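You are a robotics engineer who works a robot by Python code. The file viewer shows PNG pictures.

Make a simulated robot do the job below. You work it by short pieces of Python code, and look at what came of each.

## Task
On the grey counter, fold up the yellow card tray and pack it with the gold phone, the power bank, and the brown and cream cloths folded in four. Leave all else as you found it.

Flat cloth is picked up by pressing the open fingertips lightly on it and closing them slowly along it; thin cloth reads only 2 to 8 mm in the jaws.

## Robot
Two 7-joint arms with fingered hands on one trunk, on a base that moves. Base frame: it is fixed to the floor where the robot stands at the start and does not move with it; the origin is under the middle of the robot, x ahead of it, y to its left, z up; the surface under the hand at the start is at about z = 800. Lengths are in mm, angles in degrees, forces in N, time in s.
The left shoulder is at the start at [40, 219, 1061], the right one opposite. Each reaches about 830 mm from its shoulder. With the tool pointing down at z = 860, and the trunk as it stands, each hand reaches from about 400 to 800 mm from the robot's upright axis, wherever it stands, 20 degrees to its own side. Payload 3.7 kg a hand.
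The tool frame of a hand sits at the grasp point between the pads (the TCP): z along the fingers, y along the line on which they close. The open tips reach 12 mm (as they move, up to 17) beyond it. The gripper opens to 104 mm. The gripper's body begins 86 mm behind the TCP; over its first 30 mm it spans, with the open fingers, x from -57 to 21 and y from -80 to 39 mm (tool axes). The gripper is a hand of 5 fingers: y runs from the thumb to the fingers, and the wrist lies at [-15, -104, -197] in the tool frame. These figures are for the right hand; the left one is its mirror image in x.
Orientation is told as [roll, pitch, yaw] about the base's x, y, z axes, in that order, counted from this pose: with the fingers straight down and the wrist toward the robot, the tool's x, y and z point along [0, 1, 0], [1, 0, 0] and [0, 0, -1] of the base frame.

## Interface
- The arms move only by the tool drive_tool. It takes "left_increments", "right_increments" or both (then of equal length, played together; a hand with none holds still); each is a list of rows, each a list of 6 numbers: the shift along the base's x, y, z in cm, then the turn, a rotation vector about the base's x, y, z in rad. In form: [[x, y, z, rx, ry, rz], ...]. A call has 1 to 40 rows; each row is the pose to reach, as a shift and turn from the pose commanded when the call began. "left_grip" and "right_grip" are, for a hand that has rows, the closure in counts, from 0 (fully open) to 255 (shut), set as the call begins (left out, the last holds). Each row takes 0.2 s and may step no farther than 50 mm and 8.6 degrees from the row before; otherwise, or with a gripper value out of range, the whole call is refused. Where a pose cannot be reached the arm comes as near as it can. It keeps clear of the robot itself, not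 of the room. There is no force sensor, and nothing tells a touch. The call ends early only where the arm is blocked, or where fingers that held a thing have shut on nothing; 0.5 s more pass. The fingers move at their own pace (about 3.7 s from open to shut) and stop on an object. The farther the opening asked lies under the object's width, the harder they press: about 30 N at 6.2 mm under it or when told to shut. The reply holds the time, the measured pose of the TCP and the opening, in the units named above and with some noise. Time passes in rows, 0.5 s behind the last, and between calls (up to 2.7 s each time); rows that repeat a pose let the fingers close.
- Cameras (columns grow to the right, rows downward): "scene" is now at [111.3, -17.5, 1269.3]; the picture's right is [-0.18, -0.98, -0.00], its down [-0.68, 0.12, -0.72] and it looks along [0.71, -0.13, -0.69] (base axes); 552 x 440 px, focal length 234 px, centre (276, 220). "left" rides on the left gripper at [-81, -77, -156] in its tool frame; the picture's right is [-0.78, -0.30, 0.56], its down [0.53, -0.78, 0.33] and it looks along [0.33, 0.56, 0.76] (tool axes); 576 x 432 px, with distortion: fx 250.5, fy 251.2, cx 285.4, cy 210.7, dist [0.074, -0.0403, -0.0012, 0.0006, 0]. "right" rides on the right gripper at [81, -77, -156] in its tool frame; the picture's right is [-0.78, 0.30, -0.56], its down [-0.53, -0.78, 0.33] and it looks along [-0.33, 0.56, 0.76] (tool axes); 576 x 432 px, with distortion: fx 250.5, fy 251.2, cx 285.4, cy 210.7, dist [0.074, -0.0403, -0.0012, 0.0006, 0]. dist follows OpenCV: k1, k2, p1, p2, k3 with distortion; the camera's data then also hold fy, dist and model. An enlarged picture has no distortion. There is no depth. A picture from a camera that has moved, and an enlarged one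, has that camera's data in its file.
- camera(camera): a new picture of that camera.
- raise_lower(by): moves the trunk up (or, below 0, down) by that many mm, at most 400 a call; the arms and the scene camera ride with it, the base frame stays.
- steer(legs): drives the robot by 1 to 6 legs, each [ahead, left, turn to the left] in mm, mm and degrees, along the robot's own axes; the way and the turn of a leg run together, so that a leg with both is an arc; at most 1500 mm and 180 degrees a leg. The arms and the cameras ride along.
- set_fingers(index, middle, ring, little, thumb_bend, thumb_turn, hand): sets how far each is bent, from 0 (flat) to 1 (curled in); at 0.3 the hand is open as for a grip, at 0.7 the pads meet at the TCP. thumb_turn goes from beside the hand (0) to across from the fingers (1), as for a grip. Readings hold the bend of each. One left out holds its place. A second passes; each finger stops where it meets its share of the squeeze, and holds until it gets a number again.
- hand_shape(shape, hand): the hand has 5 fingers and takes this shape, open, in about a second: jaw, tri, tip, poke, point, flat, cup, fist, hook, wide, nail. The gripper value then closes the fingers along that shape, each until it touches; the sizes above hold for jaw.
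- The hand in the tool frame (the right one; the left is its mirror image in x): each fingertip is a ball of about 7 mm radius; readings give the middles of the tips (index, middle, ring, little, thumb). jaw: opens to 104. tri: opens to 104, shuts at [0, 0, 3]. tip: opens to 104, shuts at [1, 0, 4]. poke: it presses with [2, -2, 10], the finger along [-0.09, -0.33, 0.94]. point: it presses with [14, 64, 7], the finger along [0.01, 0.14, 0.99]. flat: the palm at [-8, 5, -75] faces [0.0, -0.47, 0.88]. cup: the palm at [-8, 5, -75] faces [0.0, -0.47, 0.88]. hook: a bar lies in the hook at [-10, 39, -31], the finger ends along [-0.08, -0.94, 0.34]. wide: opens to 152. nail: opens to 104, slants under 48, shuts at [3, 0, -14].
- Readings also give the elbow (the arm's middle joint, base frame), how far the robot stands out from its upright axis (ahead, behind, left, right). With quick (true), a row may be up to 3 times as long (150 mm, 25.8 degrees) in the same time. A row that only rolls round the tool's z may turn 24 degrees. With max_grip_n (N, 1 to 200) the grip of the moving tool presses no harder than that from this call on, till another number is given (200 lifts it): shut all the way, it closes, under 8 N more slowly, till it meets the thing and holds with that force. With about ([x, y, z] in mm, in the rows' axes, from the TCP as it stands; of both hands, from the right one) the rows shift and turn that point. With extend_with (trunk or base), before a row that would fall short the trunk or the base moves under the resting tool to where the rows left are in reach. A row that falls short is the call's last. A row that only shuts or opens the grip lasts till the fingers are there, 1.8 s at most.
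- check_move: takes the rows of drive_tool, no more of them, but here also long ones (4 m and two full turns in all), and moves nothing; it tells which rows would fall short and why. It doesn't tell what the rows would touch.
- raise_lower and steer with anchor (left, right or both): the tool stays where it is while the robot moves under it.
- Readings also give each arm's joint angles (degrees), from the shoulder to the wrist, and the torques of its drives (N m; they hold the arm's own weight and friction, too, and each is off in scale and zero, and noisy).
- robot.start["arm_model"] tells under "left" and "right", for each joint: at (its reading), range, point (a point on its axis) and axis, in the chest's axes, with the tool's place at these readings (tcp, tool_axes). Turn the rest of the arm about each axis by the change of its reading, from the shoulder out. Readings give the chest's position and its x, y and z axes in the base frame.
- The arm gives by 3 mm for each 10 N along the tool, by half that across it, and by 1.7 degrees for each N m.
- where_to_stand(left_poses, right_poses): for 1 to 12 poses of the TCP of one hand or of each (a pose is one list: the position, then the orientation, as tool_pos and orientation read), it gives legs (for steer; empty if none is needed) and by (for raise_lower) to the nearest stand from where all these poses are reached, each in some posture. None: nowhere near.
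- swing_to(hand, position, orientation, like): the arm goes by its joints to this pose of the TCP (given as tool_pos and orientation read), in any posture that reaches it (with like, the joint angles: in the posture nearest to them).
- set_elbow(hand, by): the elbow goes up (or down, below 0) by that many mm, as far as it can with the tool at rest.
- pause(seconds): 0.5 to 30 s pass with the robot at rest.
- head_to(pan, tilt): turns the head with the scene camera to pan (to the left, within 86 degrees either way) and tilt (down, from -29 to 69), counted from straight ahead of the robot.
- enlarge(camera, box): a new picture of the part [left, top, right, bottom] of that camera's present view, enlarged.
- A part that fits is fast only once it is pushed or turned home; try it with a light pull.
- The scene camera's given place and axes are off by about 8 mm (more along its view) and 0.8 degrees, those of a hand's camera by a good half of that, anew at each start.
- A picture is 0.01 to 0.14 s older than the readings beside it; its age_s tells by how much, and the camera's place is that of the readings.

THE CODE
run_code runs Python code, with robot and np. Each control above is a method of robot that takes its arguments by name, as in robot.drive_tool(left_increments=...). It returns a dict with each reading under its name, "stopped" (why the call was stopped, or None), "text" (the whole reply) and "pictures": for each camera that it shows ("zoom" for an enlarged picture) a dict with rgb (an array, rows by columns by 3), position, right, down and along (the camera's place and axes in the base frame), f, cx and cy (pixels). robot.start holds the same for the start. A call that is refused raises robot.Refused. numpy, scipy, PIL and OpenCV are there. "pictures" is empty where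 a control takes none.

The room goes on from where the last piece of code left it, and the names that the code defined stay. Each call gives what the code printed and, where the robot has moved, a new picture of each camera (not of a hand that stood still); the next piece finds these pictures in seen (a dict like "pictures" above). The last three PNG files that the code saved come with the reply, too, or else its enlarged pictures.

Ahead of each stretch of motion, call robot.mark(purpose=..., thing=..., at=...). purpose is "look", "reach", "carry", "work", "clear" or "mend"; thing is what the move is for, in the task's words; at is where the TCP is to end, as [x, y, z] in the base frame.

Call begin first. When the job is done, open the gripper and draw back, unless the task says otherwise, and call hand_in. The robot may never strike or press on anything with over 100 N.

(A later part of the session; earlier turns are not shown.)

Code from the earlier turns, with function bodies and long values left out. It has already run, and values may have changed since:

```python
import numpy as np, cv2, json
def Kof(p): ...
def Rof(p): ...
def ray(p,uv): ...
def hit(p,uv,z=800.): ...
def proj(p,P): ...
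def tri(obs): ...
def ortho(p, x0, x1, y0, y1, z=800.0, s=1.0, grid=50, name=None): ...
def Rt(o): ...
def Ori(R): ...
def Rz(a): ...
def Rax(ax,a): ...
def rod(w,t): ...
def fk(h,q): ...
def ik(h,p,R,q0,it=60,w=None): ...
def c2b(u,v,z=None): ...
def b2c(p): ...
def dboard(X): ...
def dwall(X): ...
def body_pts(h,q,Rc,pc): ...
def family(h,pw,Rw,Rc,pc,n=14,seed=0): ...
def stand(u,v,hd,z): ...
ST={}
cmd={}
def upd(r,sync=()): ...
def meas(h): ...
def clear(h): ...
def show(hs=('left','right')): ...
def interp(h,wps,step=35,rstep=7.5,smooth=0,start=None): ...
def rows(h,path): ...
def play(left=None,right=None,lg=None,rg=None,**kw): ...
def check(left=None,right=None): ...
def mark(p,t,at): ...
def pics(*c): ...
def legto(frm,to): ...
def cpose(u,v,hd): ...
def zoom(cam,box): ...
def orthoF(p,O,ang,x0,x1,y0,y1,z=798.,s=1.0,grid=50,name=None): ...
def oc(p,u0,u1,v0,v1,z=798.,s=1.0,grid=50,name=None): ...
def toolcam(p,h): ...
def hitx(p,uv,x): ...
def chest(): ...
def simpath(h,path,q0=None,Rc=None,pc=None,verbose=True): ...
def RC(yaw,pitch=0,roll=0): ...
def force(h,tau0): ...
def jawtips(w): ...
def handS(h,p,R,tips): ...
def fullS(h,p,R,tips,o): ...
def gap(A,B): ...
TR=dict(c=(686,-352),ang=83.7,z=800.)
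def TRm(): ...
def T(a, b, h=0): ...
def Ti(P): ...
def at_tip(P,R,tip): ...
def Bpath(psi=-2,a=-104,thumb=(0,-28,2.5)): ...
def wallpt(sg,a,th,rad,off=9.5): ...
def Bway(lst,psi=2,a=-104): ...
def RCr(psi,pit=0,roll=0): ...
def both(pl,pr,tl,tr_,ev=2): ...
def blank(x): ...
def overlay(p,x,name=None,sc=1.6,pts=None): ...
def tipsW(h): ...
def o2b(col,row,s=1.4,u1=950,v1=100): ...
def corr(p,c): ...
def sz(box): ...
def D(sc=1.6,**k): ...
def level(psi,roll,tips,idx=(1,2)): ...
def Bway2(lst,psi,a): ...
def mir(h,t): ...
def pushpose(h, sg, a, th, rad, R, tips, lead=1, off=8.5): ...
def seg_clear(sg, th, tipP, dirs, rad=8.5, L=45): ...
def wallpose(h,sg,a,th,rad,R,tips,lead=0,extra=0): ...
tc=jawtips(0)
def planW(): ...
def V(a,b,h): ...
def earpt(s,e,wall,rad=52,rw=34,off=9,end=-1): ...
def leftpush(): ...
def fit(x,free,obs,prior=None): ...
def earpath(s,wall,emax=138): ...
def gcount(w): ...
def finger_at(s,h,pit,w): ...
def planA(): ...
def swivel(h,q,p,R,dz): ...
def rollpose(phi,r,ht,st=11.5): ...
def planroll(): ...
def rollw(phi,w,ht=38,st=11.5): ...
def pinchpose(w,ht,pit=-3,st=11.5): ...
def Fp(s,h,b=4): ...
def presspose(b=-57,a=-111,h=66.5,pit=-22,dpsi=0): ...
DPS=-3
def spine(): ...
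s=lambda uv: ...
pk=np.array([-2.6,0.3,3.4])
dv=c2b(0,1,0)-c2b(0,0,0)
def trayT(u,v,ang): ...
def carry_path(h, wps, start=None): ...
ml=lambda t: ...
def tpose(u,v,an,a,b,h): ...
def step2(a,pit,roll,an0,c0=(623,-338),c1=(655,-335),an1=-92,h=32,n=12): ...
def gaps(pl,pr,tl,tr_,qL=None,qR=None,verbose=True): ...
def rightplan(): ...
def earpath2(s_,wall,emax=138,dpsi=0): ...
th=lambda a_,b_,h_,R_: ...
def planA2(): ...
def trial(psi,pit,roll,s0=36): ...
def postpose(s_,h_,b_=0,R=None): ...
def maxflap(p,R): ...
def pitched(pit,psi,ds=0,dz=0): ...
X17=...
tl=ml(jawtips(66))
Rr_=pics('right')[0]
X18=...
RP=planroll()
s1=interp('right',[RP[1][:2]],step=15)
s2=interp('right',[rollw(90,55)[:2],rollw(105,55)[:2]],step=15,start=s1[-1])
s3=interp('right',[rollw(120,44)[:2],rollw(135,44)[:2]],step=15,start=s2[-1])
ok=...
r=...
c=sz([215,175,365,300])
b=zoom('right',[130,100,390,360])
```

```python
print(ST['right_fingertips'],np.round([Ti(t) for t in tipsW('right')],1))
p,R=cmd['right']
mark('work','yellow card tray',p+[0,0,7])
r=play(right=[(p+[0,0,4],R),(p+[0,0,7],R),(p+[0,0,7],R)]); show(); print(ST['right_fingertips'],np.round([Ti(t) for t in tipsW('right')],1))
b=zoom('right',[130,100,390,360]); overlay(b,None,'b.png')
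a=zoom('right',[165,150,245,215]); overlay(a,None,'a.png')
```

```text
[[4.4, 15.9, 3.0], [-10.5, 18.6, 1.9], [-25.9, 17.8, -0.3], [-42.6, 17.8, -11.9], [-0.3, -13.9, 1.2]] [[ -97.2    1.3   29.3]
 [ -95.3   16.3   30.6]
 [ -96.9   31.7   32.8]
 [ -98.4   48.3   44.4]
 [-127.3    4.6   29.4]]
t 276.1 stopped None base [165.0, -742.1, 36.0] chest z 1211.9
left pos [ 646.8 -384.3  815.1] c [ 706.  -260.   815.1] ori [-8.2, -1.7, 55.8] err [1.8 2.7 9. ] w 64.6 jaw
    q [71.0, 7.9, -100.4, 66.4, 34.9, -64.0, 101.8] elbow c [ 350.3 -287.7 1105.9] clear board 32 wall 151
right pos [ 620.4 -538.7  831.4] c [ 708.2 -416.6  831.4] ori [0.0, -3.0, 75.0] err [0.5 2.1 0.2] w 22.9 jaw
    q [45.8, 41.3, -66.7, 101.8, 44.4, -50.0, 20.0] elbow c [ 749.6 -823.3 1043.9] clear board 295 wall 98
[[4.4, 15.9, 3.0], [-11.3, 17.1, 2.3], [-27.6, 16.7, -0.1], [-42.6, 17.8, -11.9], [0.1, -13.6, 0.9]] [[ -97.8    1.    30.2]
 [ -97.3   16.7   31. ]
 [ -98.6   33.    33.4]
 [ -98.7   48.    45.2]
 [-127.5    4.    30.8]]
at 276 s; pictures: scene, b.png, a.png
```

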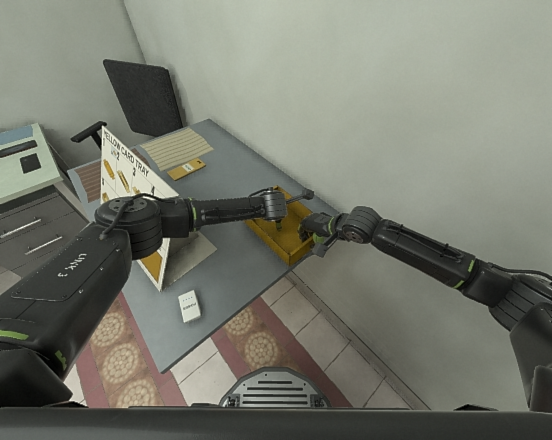

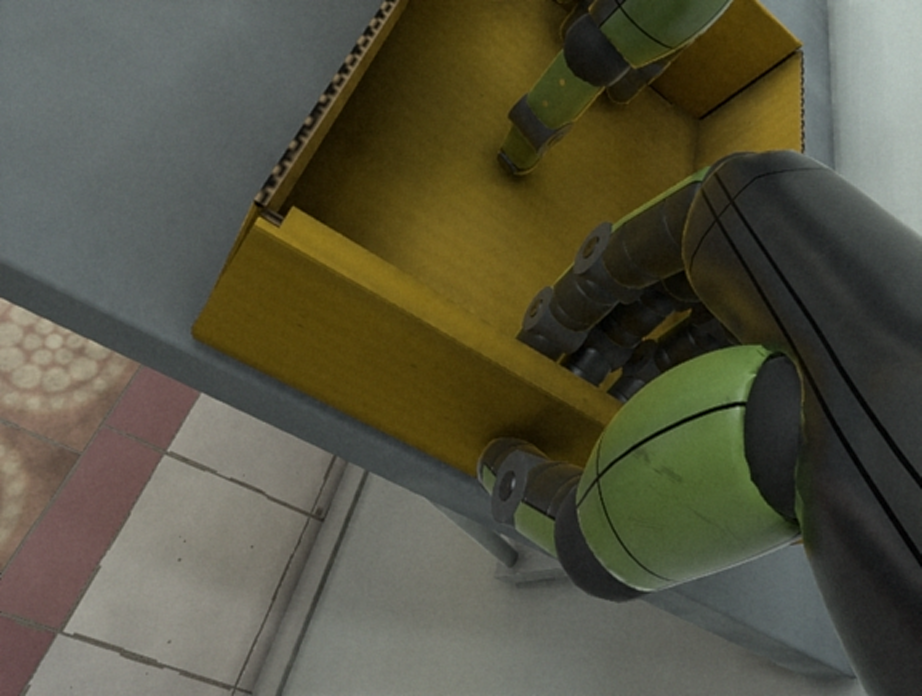

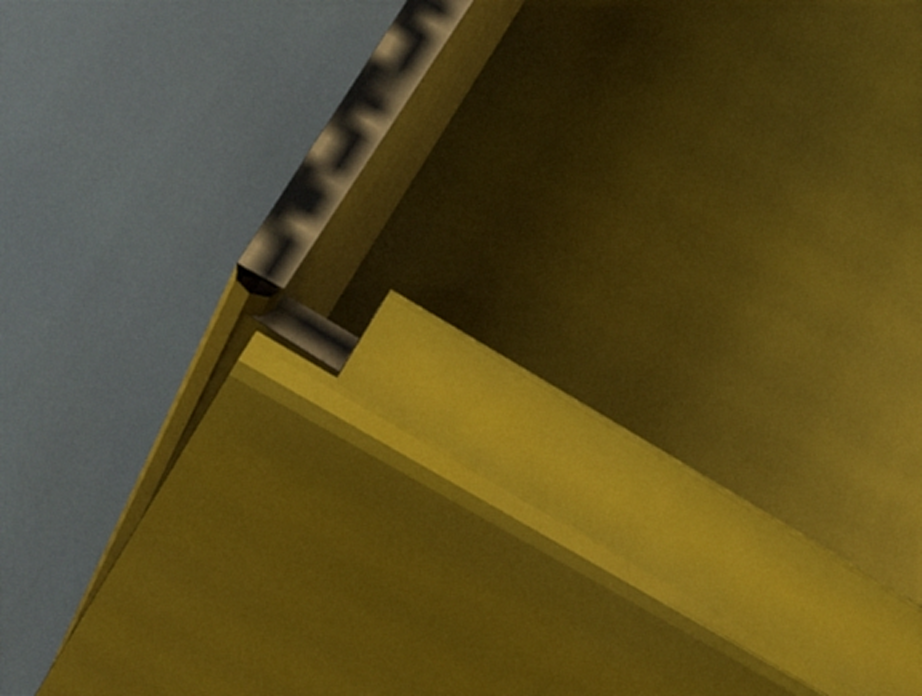

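```python
p,R=cmd['right']; tt=np.array(ST['right_fingertips'][4]); pv=p+R@tt
ps=[(at_tip(pv+[0,0,dz],RC(TR['ang']+DPS,pit),tt),RC(TR['ang']+DPS,pit)) for pit,dz in((1,.5),(5,1),(8,1.5),(8,1.5))]
gaps([cmd['left']],ps,tl,jawtips(20))
mark('work','yellow card tray',ps[-1][0])
r=play(right=ps); show(); print(ST['right_fingertips'],np.round([Ti(t) for t in tipsW('right')],1))
b=zoom('right',[130,100,390,360]); overlay(b,None,'b.png')
c=sz([240,195,330,275]); overlay(c,None,'c.png')
```

```text
left end q [  70.     7.  -101.1   65.    33.7  -63.3  102.5] elbow c [ 352.7 -292.8 1100.1] min board 35 wall 150 err 0.0
right end q [ 51.8  36.3 -69.1  95.8  51.4 -61.5  17.7] elbow c [ 752.7 -786.7 1053.1] min board 270 wall 94 err 0.0
gaps [23, 15, 9, 9]
t 277.4 stopped None base [165.0, -742.1, 36.0] chest z 1211.9
left pos [ 646.6 -385.2  815.7] c [ 706.  -260.9  815.7] ori [-8.2, -2.0, 55.8] err [1.6 1.8 9.6] w 66.5 jaw
    q [71.0, 7.9, -100.5, 66.6, 34.6, -64.1, 102.0] elbow c [ 350.3 -287.7 1105.9] clear board 33 wall 151
right pos [ 620.6 -537.   832.7] c [ 708.1 -414.9  832.7] ori [-0.3, 7.1, 75.2] err [0.7 3.7 2.7] w 18.7 jaw
    q [51.7, 36.3, -68.7, 96.4, 51.0, -61.2, 17.3] elbow c [ 752.9 -786.9 1053. ] clear board 269 wall 95
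[[4.7, 15.0, 2.6], [-11.1, 15.9, 1.6], [-28.1, 15.3, 0.0], [-43.0, 15.7, -12.0], [-0.3, -14.8, 2.8]] [[ -97.6    0.4   29.2]
 [ -97.2   16.2   30.2]
 [ -98.3   33.2   32. ]
 [ -97.    48.1   43.9]
 [-127.4    4.2   32.8]]
at 277 s; pictures: scene, right, b.png, c.png
```

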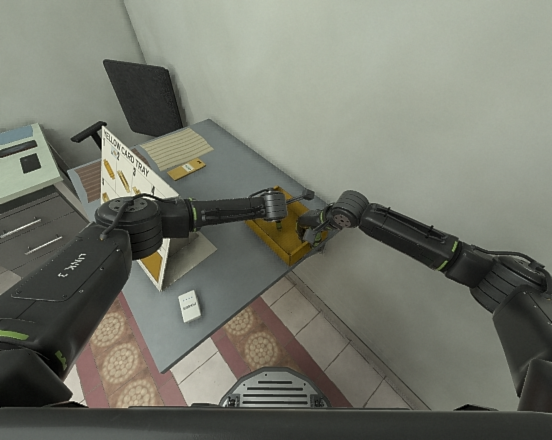

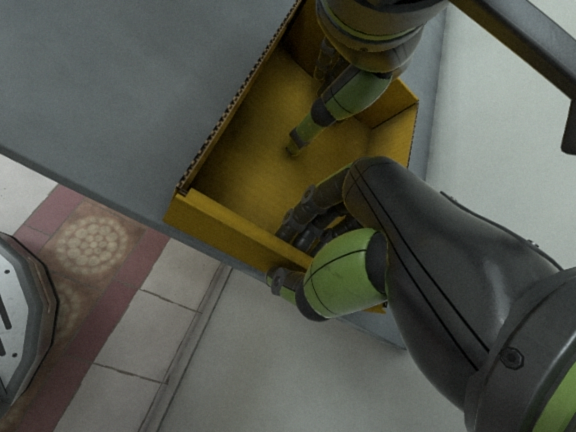

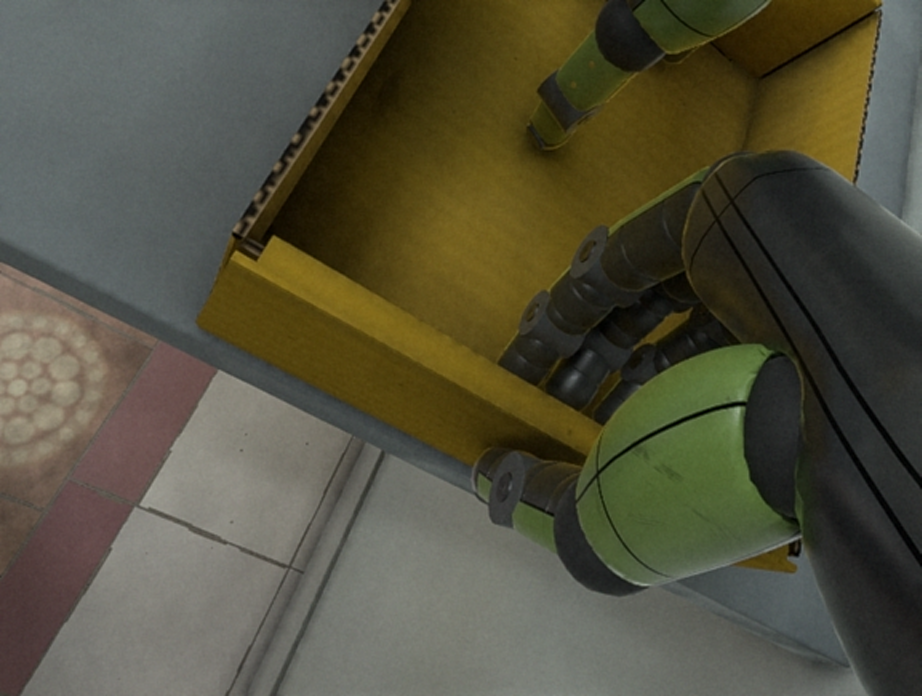

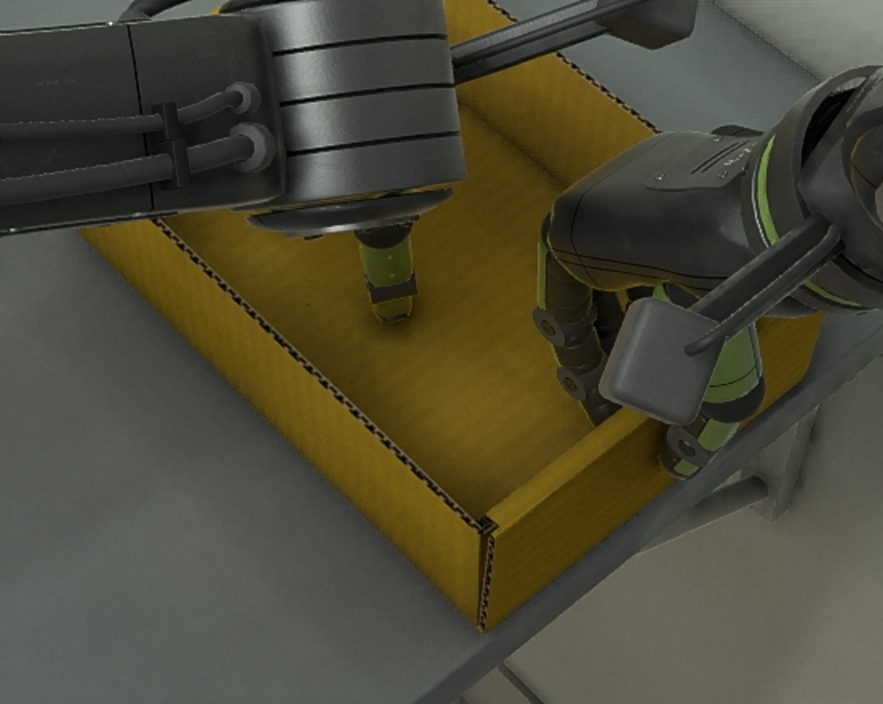

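```python
ps=[(at_tip(pv+[0,0,dz],RC(TR['ang']+DPS,pit),tt),RC(TR['ang']+DPS,pit)) for pit,dz in((1,1),(-5,1),(-10,1.5),(-14,2),(-14,2))]
mark('work','yellow card tray',ps[-1][0])
r=play(right=ps); show(); print(ST['right_fingertips'],np.round([Ti(t) for t in tipsW('right')],1))
b=zoom('right',[130,100,390,360]); overlay(b,None,'b.png')
c=sz([240,195,330,275]); overlay(c,None,'c.png')
```

```text
t 278.8 stopped None base [165.0, -742.2, 36.0] chest z 1212.0
left pos [ 646.7 -385.7  815.2] c [ 706.2 -261.4  815.2] ori [-8.2, -1.6, 55.8] err [1.7 1.3 9.1] w 64.8 jaw
    q [71.0, 7.9, -100.4, 66.3, 35.0, -63.9, 101.7] elbow c [ 350.3 -287.7 1105.9] clear board 33 wall 150
right pos [ 619.3 -542.6  832.2] c [ 707.8 -420.7  832.2] ori [0.0, -13.6, 74.9] err [-0.5 -1.3 -3.5] w 12.6 jaw
    q [38.1, 45.3, -63.3, 105.3, 35.9, -37.6, 22.9] elbow c [ 740.  -859.5 1033. ] clear board 323 wall 107
[[5.2, 8.9, 2.8], [-10.4, 10.3, 0.7], [-27.8, 12.5, -1.8], [-42.8, 13.9, -11.5], [-0.4, -10.2, 1.7]] [[-108.5   -0.3   32.6]
 [-108.4   15.3   34.9]
 [-107.6   32.7   37.9]
 [-109.2   47.7   47.6]
 [-127.6    4.4   29.1]]
at 279 s; pictures: scene, right, b.png, c.png
```

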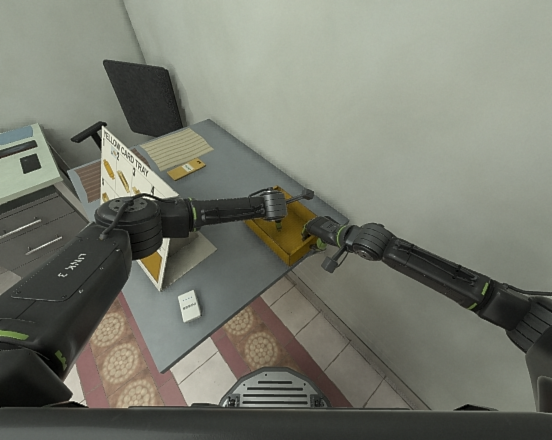

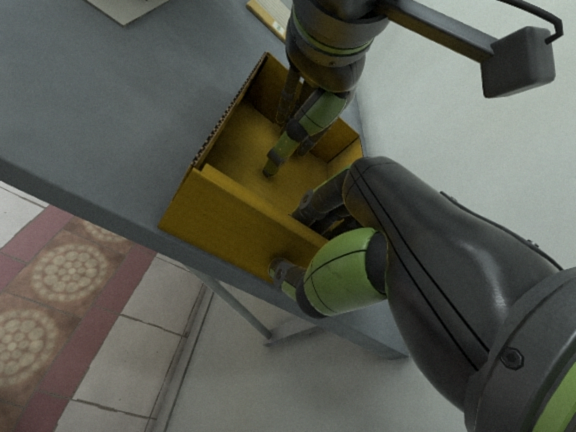

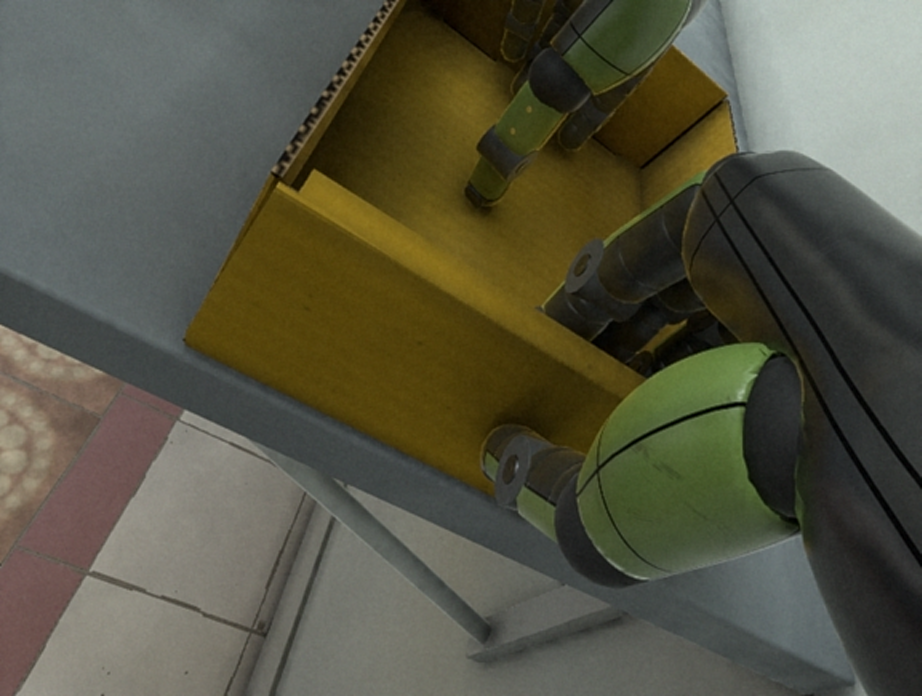

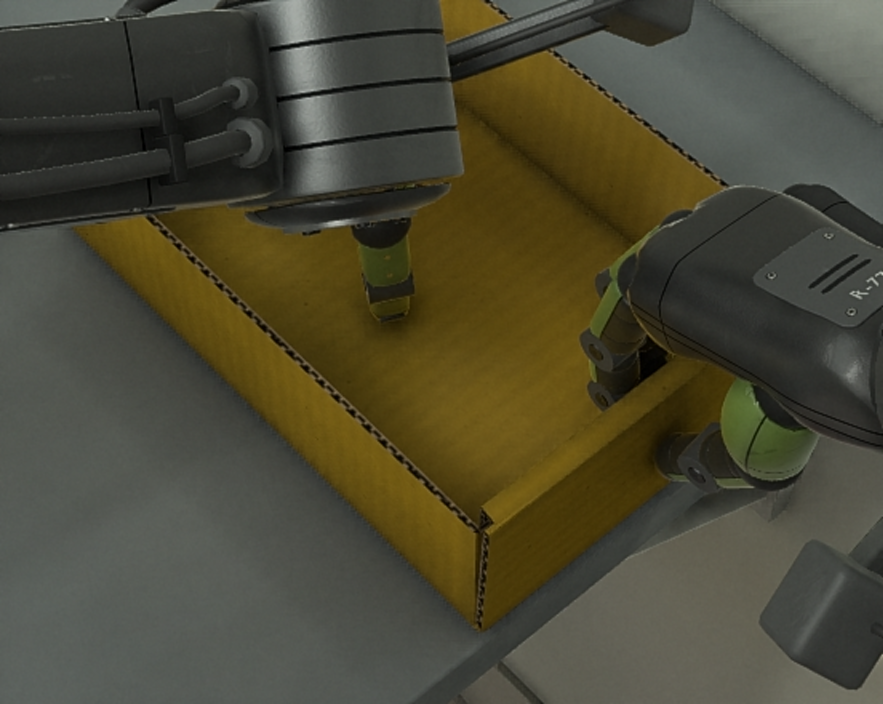

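```python
p,R=cmd['right']; pm=meas('right')[0]
Rn=RC(92,-3); pn=pm+[0,0,-2]
prn=interp('right',[(pn,Rn,3)])
pL,RL=cmd['left']
pl1=[(pL,RL)]*2+interp('left',[(pL+[0,0,85],RL)],step=32)
mark('work','yellow card tray',pn)
r=play(left=pl1,right=prn+[(pn,Rn),(pn+8*dv,Rn),(pn+10*dv+[0,0,-6],Rn)]); show()
r=upd(robot.hand_shape(shape='poke',hand='left'))
tP=np.array(ST['left_fingertips'])
b=zoom('right',[130,100,390,360]); overlay(b,None,'b.png')
c=sz([215,175,365,300]); overlay(c,dict(X18,z=799,v=-294,N=90,N1=90,N2=90),'c.png')
```

```text
t 281.0 stopped None base [164.9, -742.2, 36.0] chest z 1212.1
left pos [ 644.7 -386.9  891.4] c [ 704.4 -262.9  891.4] ori [-7.9, -2.3, 55.8] err [-0.3  0.1  0.3] w 65.6 jaw
    q [78.2, 11.1, -97.4, 76.0, 39.9, -72.1, 100.0] elbow c [ 343.8 -269.8 1146. ] clear board 42 wall 152
right pos [ 622.  -530.4  831.5] c [ 708.2 -408.2  831.5] ori [-0.2, -3.4, 81.7] err [0.9 2.4 7.3] w 10.0 jaw
    q [50.2, 41.1, -71.1, 98.0, 52.9, -45.5, 10.4] elbow c [ 756.9 -813.7 1057. ] clear board 302 wall 90
at 283 s; pictures: scene, right, left, b.png, c.png
```

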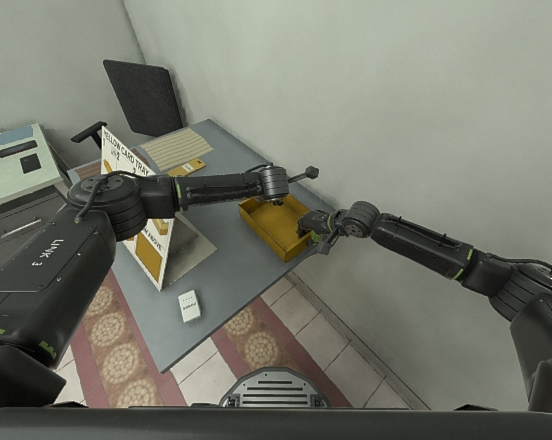

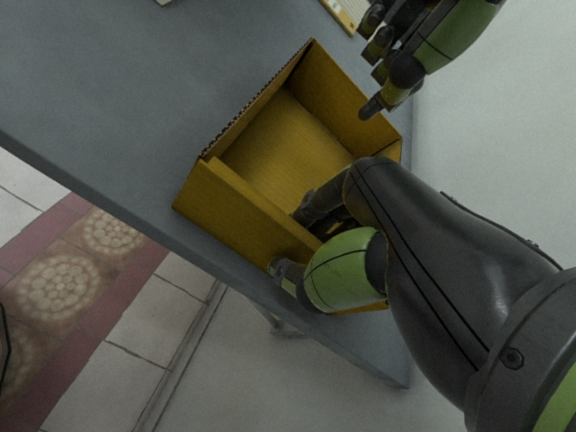

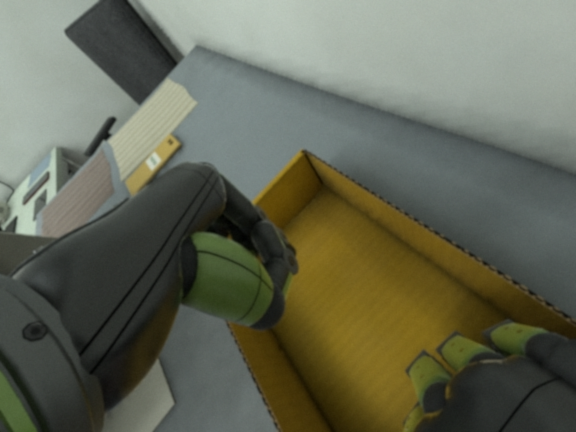

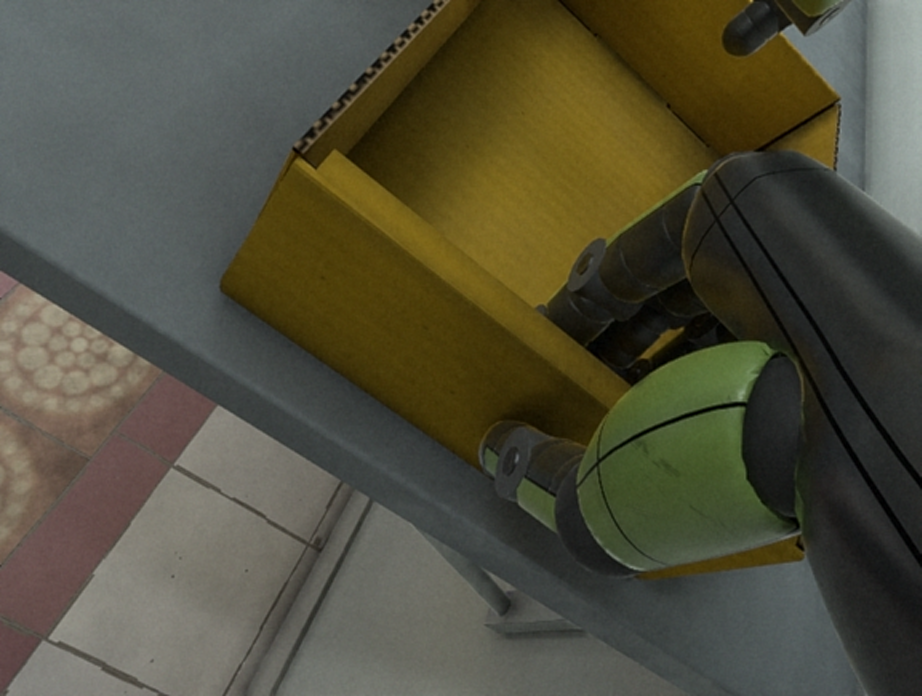

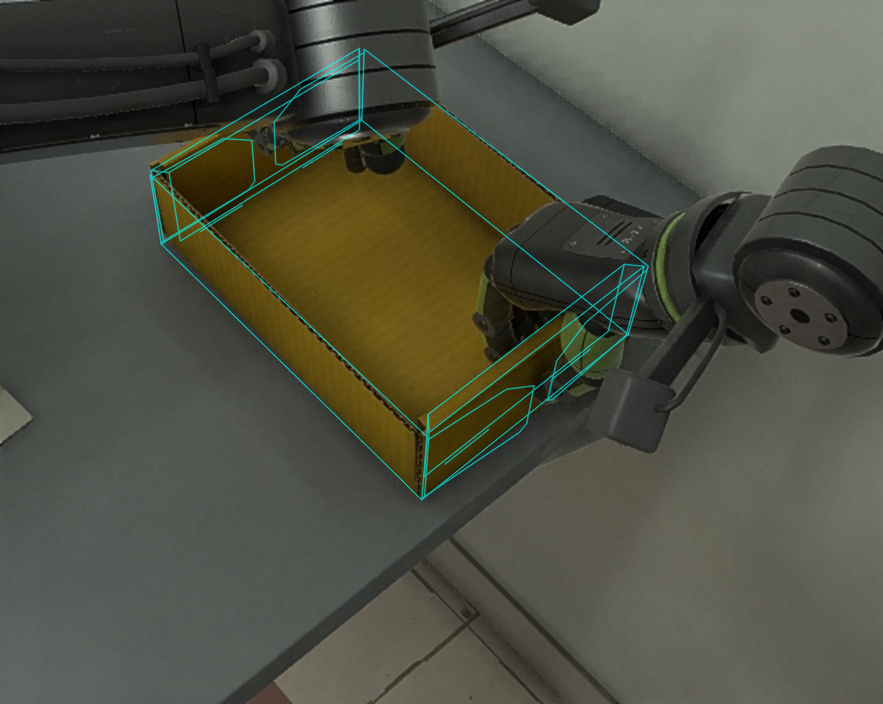

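```python
TR.update(c=(707,-292),ang=88.,z=799.)
Rp=RC(0,-19); tgt=at_tip(T(-110,-50,83),Rp,pk)
pl=interp('left',[(at_tip(T(-30,-45,100),RCr(30,-10,-4),pk),RCr(30,-10,-4)),(tgt+[0,0,12],Rp),(tgt,Rp)],step=35,smooth=1)
tPk=np.array([[-2.6,.6,3.1],[9.3,-3,-47],[25,-7,-55],[37,-9,-61],[-6.4,-2.7,-41]])
gaps(pl,[cmd['right']],tPk,tc)
mark('reach','yellow card tray',tgt)
r=play(left=pl); show(); print(ST['left_fingertips'])
a=zoom('left',[240,220,360,325]); b=zoom('right',[165,120,305,260]); overlay(a,None,'a.png',sc=1.6); overlay(b,None,'b.png',sc=1.6)
```

```text
left end q [  77.3   27.5 -108.9  106.9   11.9  -36.7   77. ] elbow c [ 262.2 -228.5 1142.6] min board 41 wall 173 err 0.0
right end q [ 49.6  40.9 -71.4  96.9  53.1 -44.8  10. ] elbow c [ 755.3 -814.2 1054.4] min board 305 wall 92 err 0.0
gaps [52, 44, 45, 45, 39, 36, 37, 32, 28, 25, 22]
t 285.4 stopped None base [165.0, -742.1, 36.0] chest z 1211.7
left pos [ 567.6 -509.9  885.3] c [ 651.  -397.9  885.3] ori [-0.2, -19.1, -10.5] err [-0.8 -0.2  0.2] w 0.0 poke
    q [76.9, 28.0, -108.3, 107.5, 12.0, -36.8, 76.5] elbow c [ 259.7 -227.5 1139.9] clear board 63 wall 259
right pos [ 621.9 -530.1  831.5] c [ 708.1 -407.9  831.5] ori [-0.2, -3.4, 81.6] err [0.8 2.7 7.3] w 10.2 jaw
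    q [50.2, 41.0, -71.0, 98.0, 52.9, -45.5, 10.6] elbow c [ 757.  -813.8 1056. ] clear board 301 wall 91
[[-1.0, 1.3, 3.1], [9.5, -3.1, -46.4], [25.4, -7.0, -55.0], [36.1, -7.6, -62.0], [-7.0, -3.6, -40.8]]
at 285 s; pictures: scene, left, a.png, b.png
```

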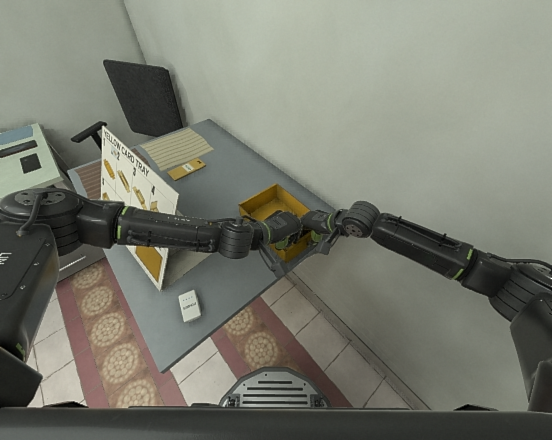

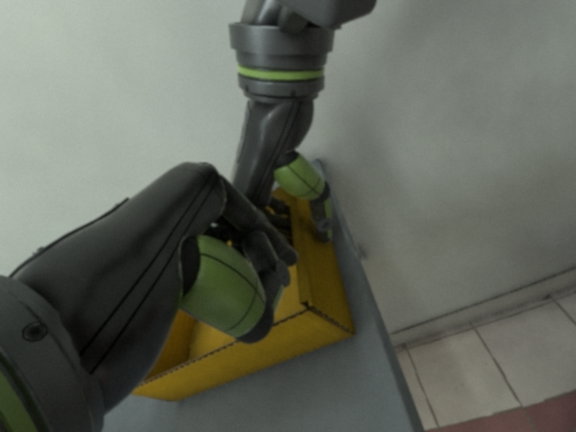

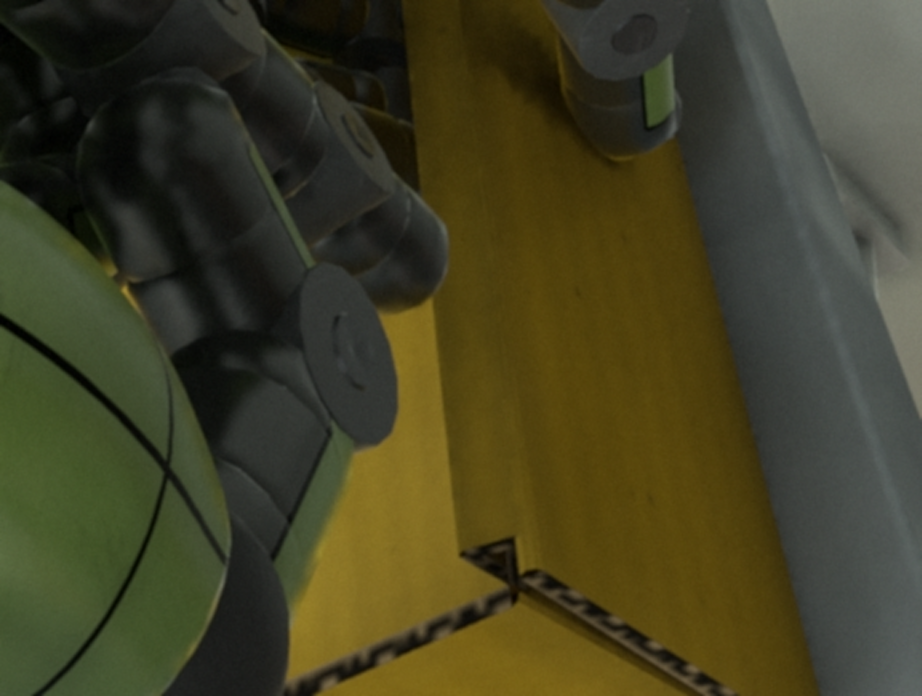

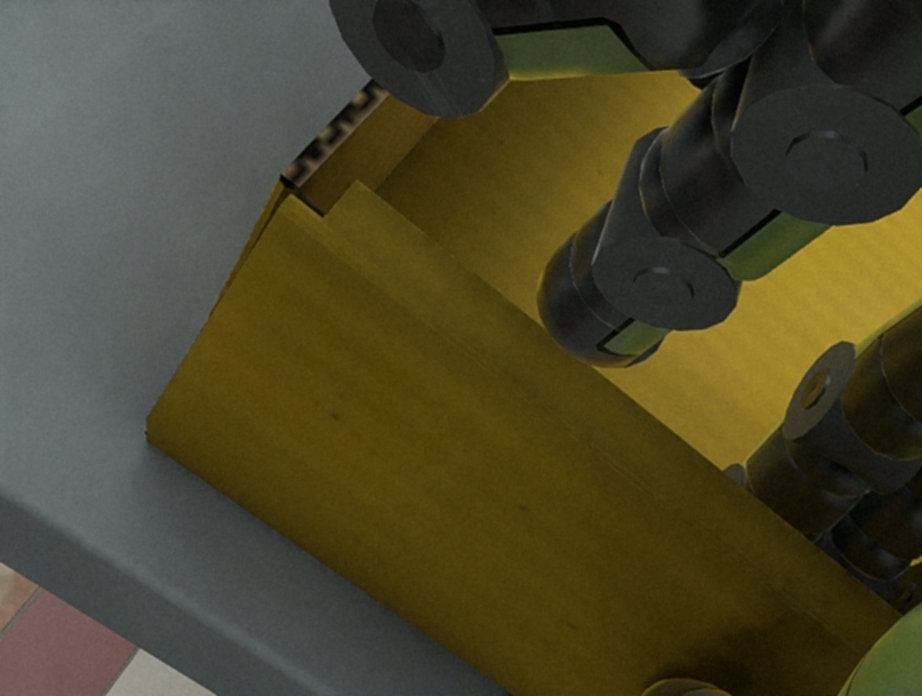

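```python
pts={'spine_out':((515,538),(323,218)),'spine_in':((459,555),(358,180)),'ball':((391,254),(611,294))}
Q={}
for k,(l,rr) in pts.items():
    o=tri([(a,s(l)),(b,s(rr))]); Q[k]=b2c(o[0]); print(k,np.round(Q[k],1),o[1])
z=Q['spine_in'][2]; E=[]
for p_,uv in((a,(459,555)),(a,(433,300)),(b,(358,180)),(b,(595,368))): E.append(b2c(hit(p_,s(uv),z)).ravel()); print(np.round(E[-1],1))
ub=Q['ball'][0]; ve=np.mean([np.interp(ub,[E[i][0],E[i+1][0]],[E[i][1],E[i+1][1]]) for i in(0,2)]); print('edge v',ve,'ball',Q['ball'][1],'gap',Q['ball'][2]-z-7)
```

```text
spine_out [ 626.  -398.   858.3] [2.3 2.3]
spine_in [ 626.5 -391.2  859.5] [2.2 2.2]
ball [ 656.4 -397.   875.4] [1.2 1.2]
[ 628.  -388.8  859.5]
[ 662.6 -390.8  859.5]
[ 626.1 -393.9  859.5]
[ 662.5 -395.6  859.5]
edge v -392.874126070528 ball -397.02082319806715 gap 8.899999999999977
at 285 s; pictures: none, as the robot has not moved
```

```python
tauL=list(ST['left_joint torques'])
p,R=cmd['left']; p1=p+3.5*dv
mark('work','yellow card tray',p1+[0,0,-29])
r=play(left=[(p1+[0,0,-z_],R) for z_ in(4,10,16,22,26,29)])
show(); print(force('left',tauL)); print(ST['left_fingertips'])
a=zoom('left',[240,220,360,325]); b=zoom('right',[165,120,305,260]); overlay(a,None,'a.png',sc=1.6); overlay(b,None,'b.png',sc=1.6)
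```

```text
t 286.9 stopped None base [165.0, -742.1, 36.0] chest z 1211.8
left pos [ 570.4 -506.   874.1] c [ 653.1 -393.6  874.1] ori [-0.2, -20.5, -10.6] err [ 1.3  0.3 18. ] w 0.0 poke
    q [74.4, 28.0, -108.0, 105.0, 7.9, -34.6, 77.9] elbow c [ 257.2 -230.1 1129.1] clear board 59 wall 259
right pos [ 621.5 -530.6  831. ] c [ 707.8 -408.5  831. ] ori [-0.4, -3.3, 81.5] err [0.4 2.2 6.8] w 10.2 jaw
    q [50.2, 40.9, -71.1, 97.5, 52.9, -45.4, 10.4] elbow c [ 756.7 -812.7 1056. ] clear board 301 wall 93
[-2.7  2.5 29.8]
[[-3.5, -1.3, 1.8], [9.5, -3.1, -46.4], [25.4, -7.0, -55.0], [36.1, -7.6, -62.0], [-6.1, -3.0, -41.7]]
at 287 s; pictures: scene, left, a.png, b.png
```

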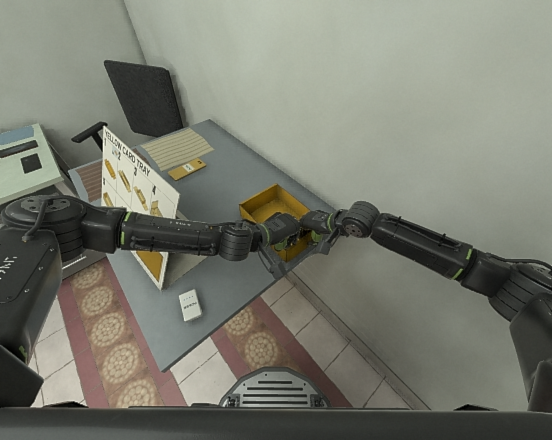

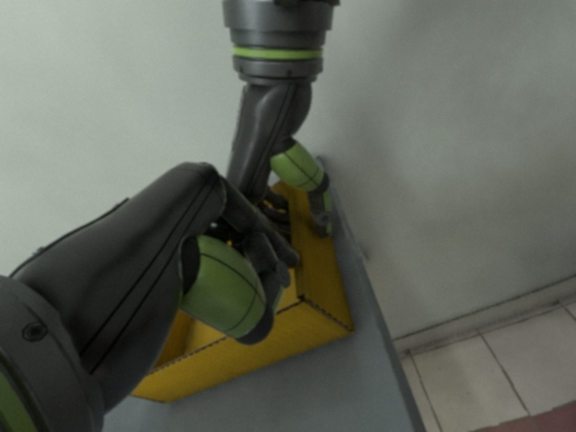

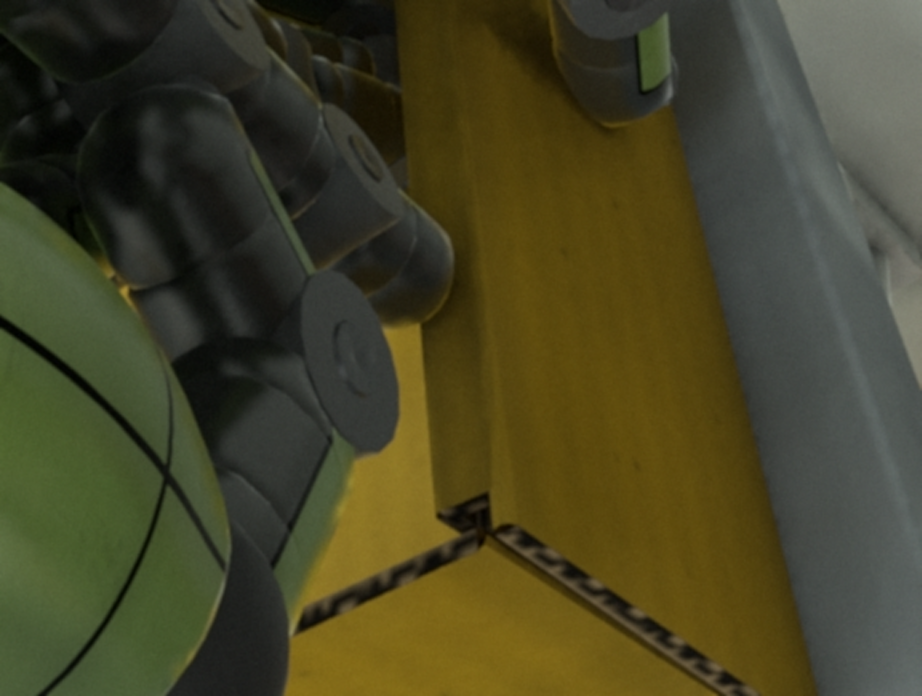

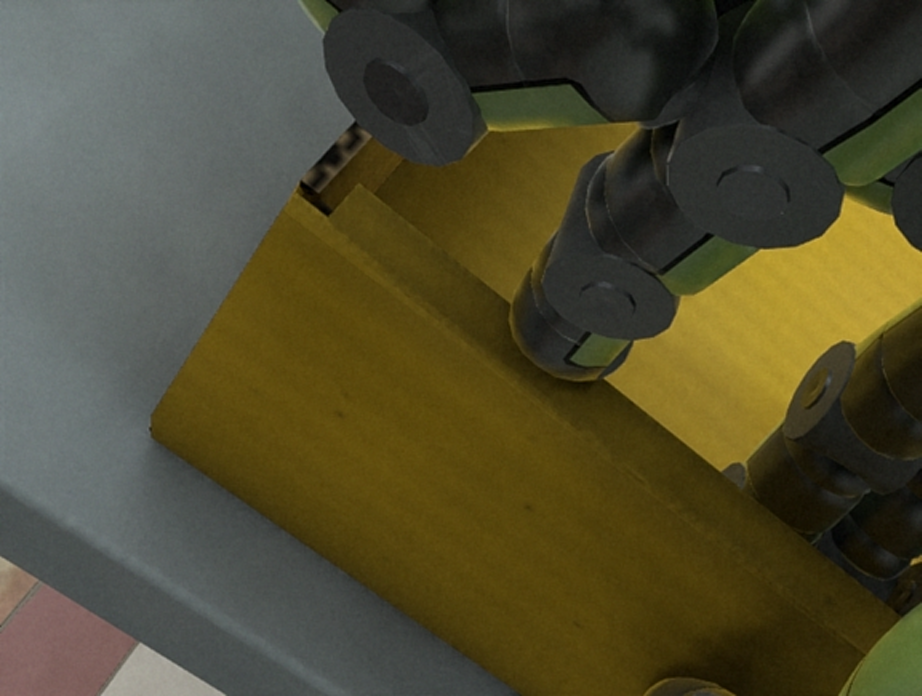

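```python
Rc,pc=chest(); pp,RR,P,A=fk('right',ST['right_joint angles']); print(np.round(P)); print(np.linalg.norm(P[3]-P[1]),np.linalg.norm(P[5]-P[3]),np.linalg.norm(P[5]-P[1]))
for nm,pts in dict(phone=[(593,123),(581,57),(727,31),(737,97)],brown=[(380,455),(322,218),(557,155),(618,397)],cream=[(645,397),(583,157),(828,95),(886,337)]).items(): print(nm,np.round([b2c(np.array([*x,0.]))[:2] for x in pts]).tolist())
ph=c2b(635,197,811); o=Ori(RC(90,0))
x=robot.where_to_stand(right_poses=[[*map(float,ph),*map(float,o)]]); print(x['text'])
x=robot.where_to_stand(left_poses=[[*map(float,ph),*map(float,o)]]); print(x['text'])
```

```text
[[  38. -150.    1.]
 [  38. -218.    1.]
 [  93. -281.  -45.]
 [ 236. -412. -155.]
 [ 306. -348. -173.]
 [ 426. -190. -189.]
 [ 451. -165. -231.]]
317.82435254514945 293.55199668104154 432.6613810122835
phone [[561.0, 229.0], [561.0, 162.0], [709.0, 163.0], [707.0, 230.0]]
brown [[291.0, 517.0], [277.0, 273.0], [519.0, 254.0], [535.0, 503.0]]
cream [[562.0, 508.0], [545.0, 261.0], [797.0, 244.0], [810.0, 493.0]]
legs: [[375.0, 525.0, 0.0]]
by: 0.0
legs: [[300.0, 0.0, 0.0]]
by: -100.0
at 287 s; pictures: scene
```

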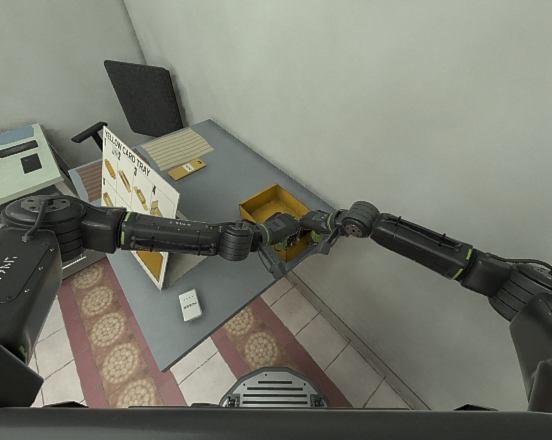

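```python
st=robot.start
print(st['text'][:2500])
for n,f in (('scene','a.png'),('left','b.png'),('right','c.png')): overlay(st['pictures'][n],None,f)
```

```text
t: 0.0
left_tool_pos: [580.5, 109.9, 955.4]
left_orientation: [0.0, 0.1, 0.2]
left_width: 103.7
left_shape: jaw
left_bend: [0.3, 0.3, 0.3, 0.3, 0.3, 0.97]
left_fingertips: [[-5.8, 58.2, 3.7], [11.5, 59.5, 4.2], [28.2, 60.2, 0.0], [43.1, 56.5, -19.6], [-0.8, -59.3, 1.0]]
left_joint angles: [78.7, 25.3, -55.7, 91.8, 47.3, -97.6, 50.3]
left_joint torques: [14.62, -1.23, 6.37, 2.07, -0.97, 0.66, -0.08]
left_elbow: [330.1, 340.2, 1015.0]
right_tool_pos: [477.8, -289.1, 981.9]
right_orientation: [-0.1, 0.4, -0.2]
right_width: 103.7
right_shape: jaw
right_bend: [0.3, 0.3, 0.3, 0.3, 0.3, 0.97]
right_fingertips: [[6.3, 58.2, 3.2], [-10.5, 59.2, 4.0], [-28.2, 59.4, 0.4], [-42.5, 56.8, -18.3], [0.0, -58.6, 2.6]]
right_joint angles: [72.3, 59.8, -42.8, 114.7, 66.5, -97.3, 42.7]
right_joint torques: [11.09, 2.53, 5.76, 0.92, -0.57, 0.45, 0.14]
right_elbow: [207.9, -485.9, 1023.0]
trunk travel left (down, up): [-298.0, 173.0]
robot x, y, heading: [3.9, 5.1, 0.1]
stands out: [660.0, 400.0, 420.0, 560.0]
chest position: [2.3, -0.9, 1060.5]
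chest axes: [[1.0, 0.0, -0.002], [0.0, 1.0, 0.0009], [0.002, -0.0009, 1.0]]
head pan, tilt: [-10.4, 43.4]
at 287 s; pictures: a.png, b.png, c.png
```

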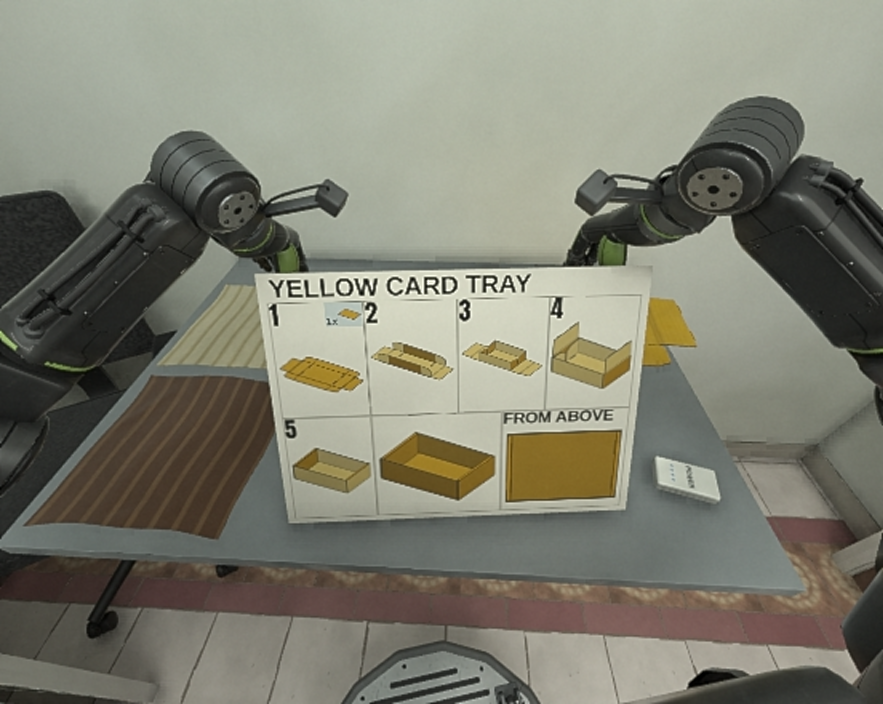

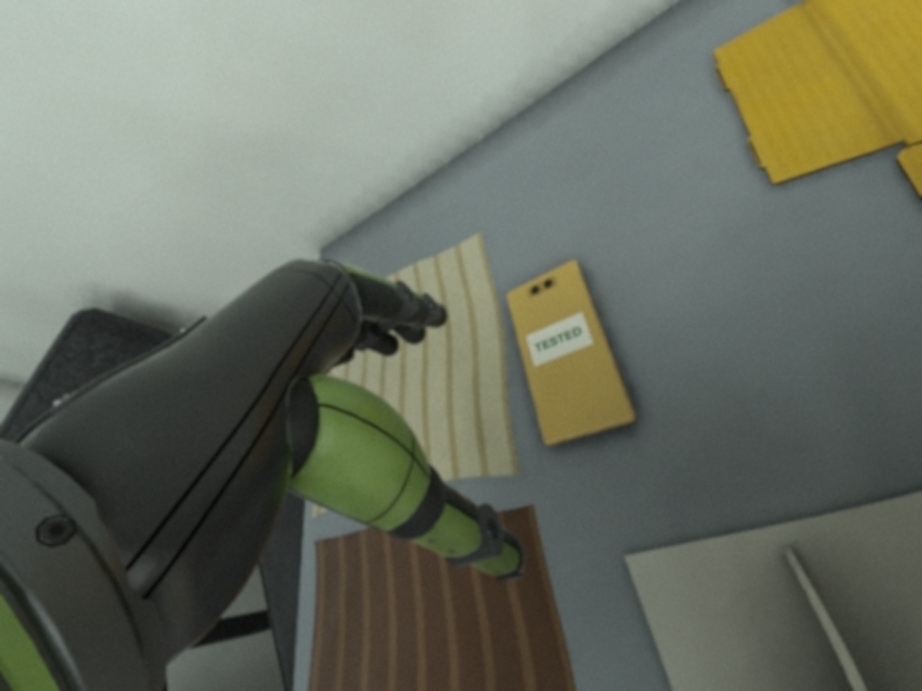

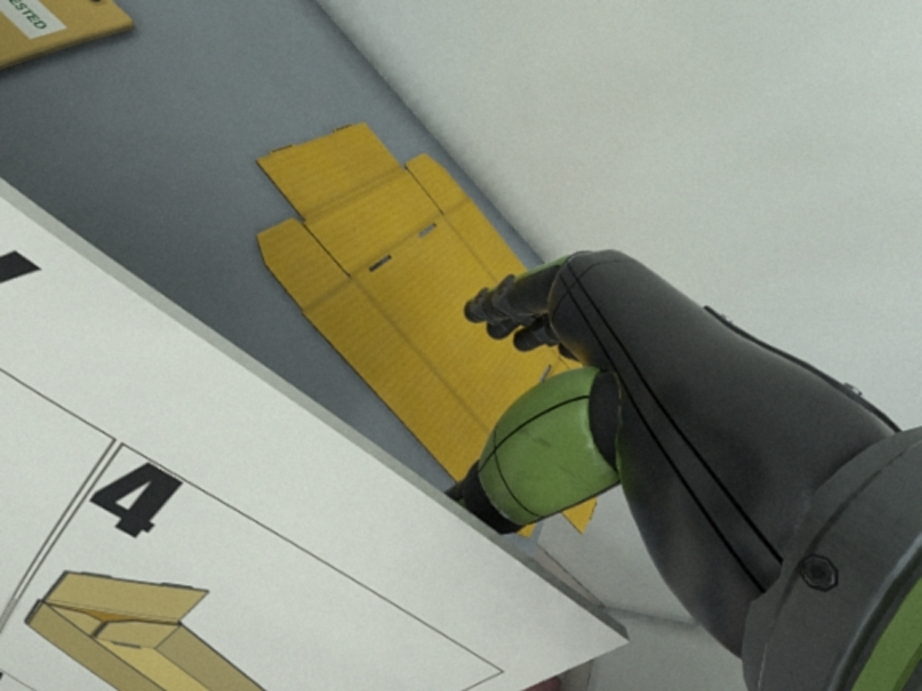

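```python
S0=st['pictures']['scene']
for nm,uv,z_ in [('caster1',(100,628),20),('caster2',(227,572),20),('leg',(128,565),110),('basefront250',(440,643),250),('basefront300',(440,643),300),('bench leg?',(153,692),0),('bench leg?',(0,665),150)]:
    print(nm,np.round(hit(S0,s(uv),z_).ravel()),np.round(b2c(hit(S0,s(uv),z_)).ravel()))
import os,glob; print(sorted(glob.glob('*.png')),sorted(glob.glob('/tmp/*.png')))
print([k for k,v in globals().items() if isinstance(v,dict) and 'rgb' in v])
```

```text
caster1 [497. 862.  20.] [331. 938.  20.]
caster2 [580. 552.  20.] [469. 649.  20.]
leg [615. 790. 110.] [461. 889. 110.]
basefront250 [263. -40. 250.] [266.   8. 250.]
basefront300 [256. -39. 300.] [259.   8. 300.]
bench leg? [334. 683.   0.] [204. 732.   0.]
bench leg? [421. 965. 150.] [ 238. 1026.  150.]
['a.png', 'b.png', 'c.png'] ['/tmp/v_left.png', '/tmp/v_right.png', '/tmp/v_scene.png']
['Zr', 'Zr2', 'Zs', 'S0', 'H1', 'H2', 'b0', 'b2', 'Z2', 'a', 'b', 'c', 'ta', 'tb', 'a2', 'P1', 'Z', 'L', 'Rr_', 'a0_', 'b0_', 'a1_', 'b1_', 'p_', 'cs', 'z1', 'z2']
at 287 s; pictures: none, as the robot has not moved
```

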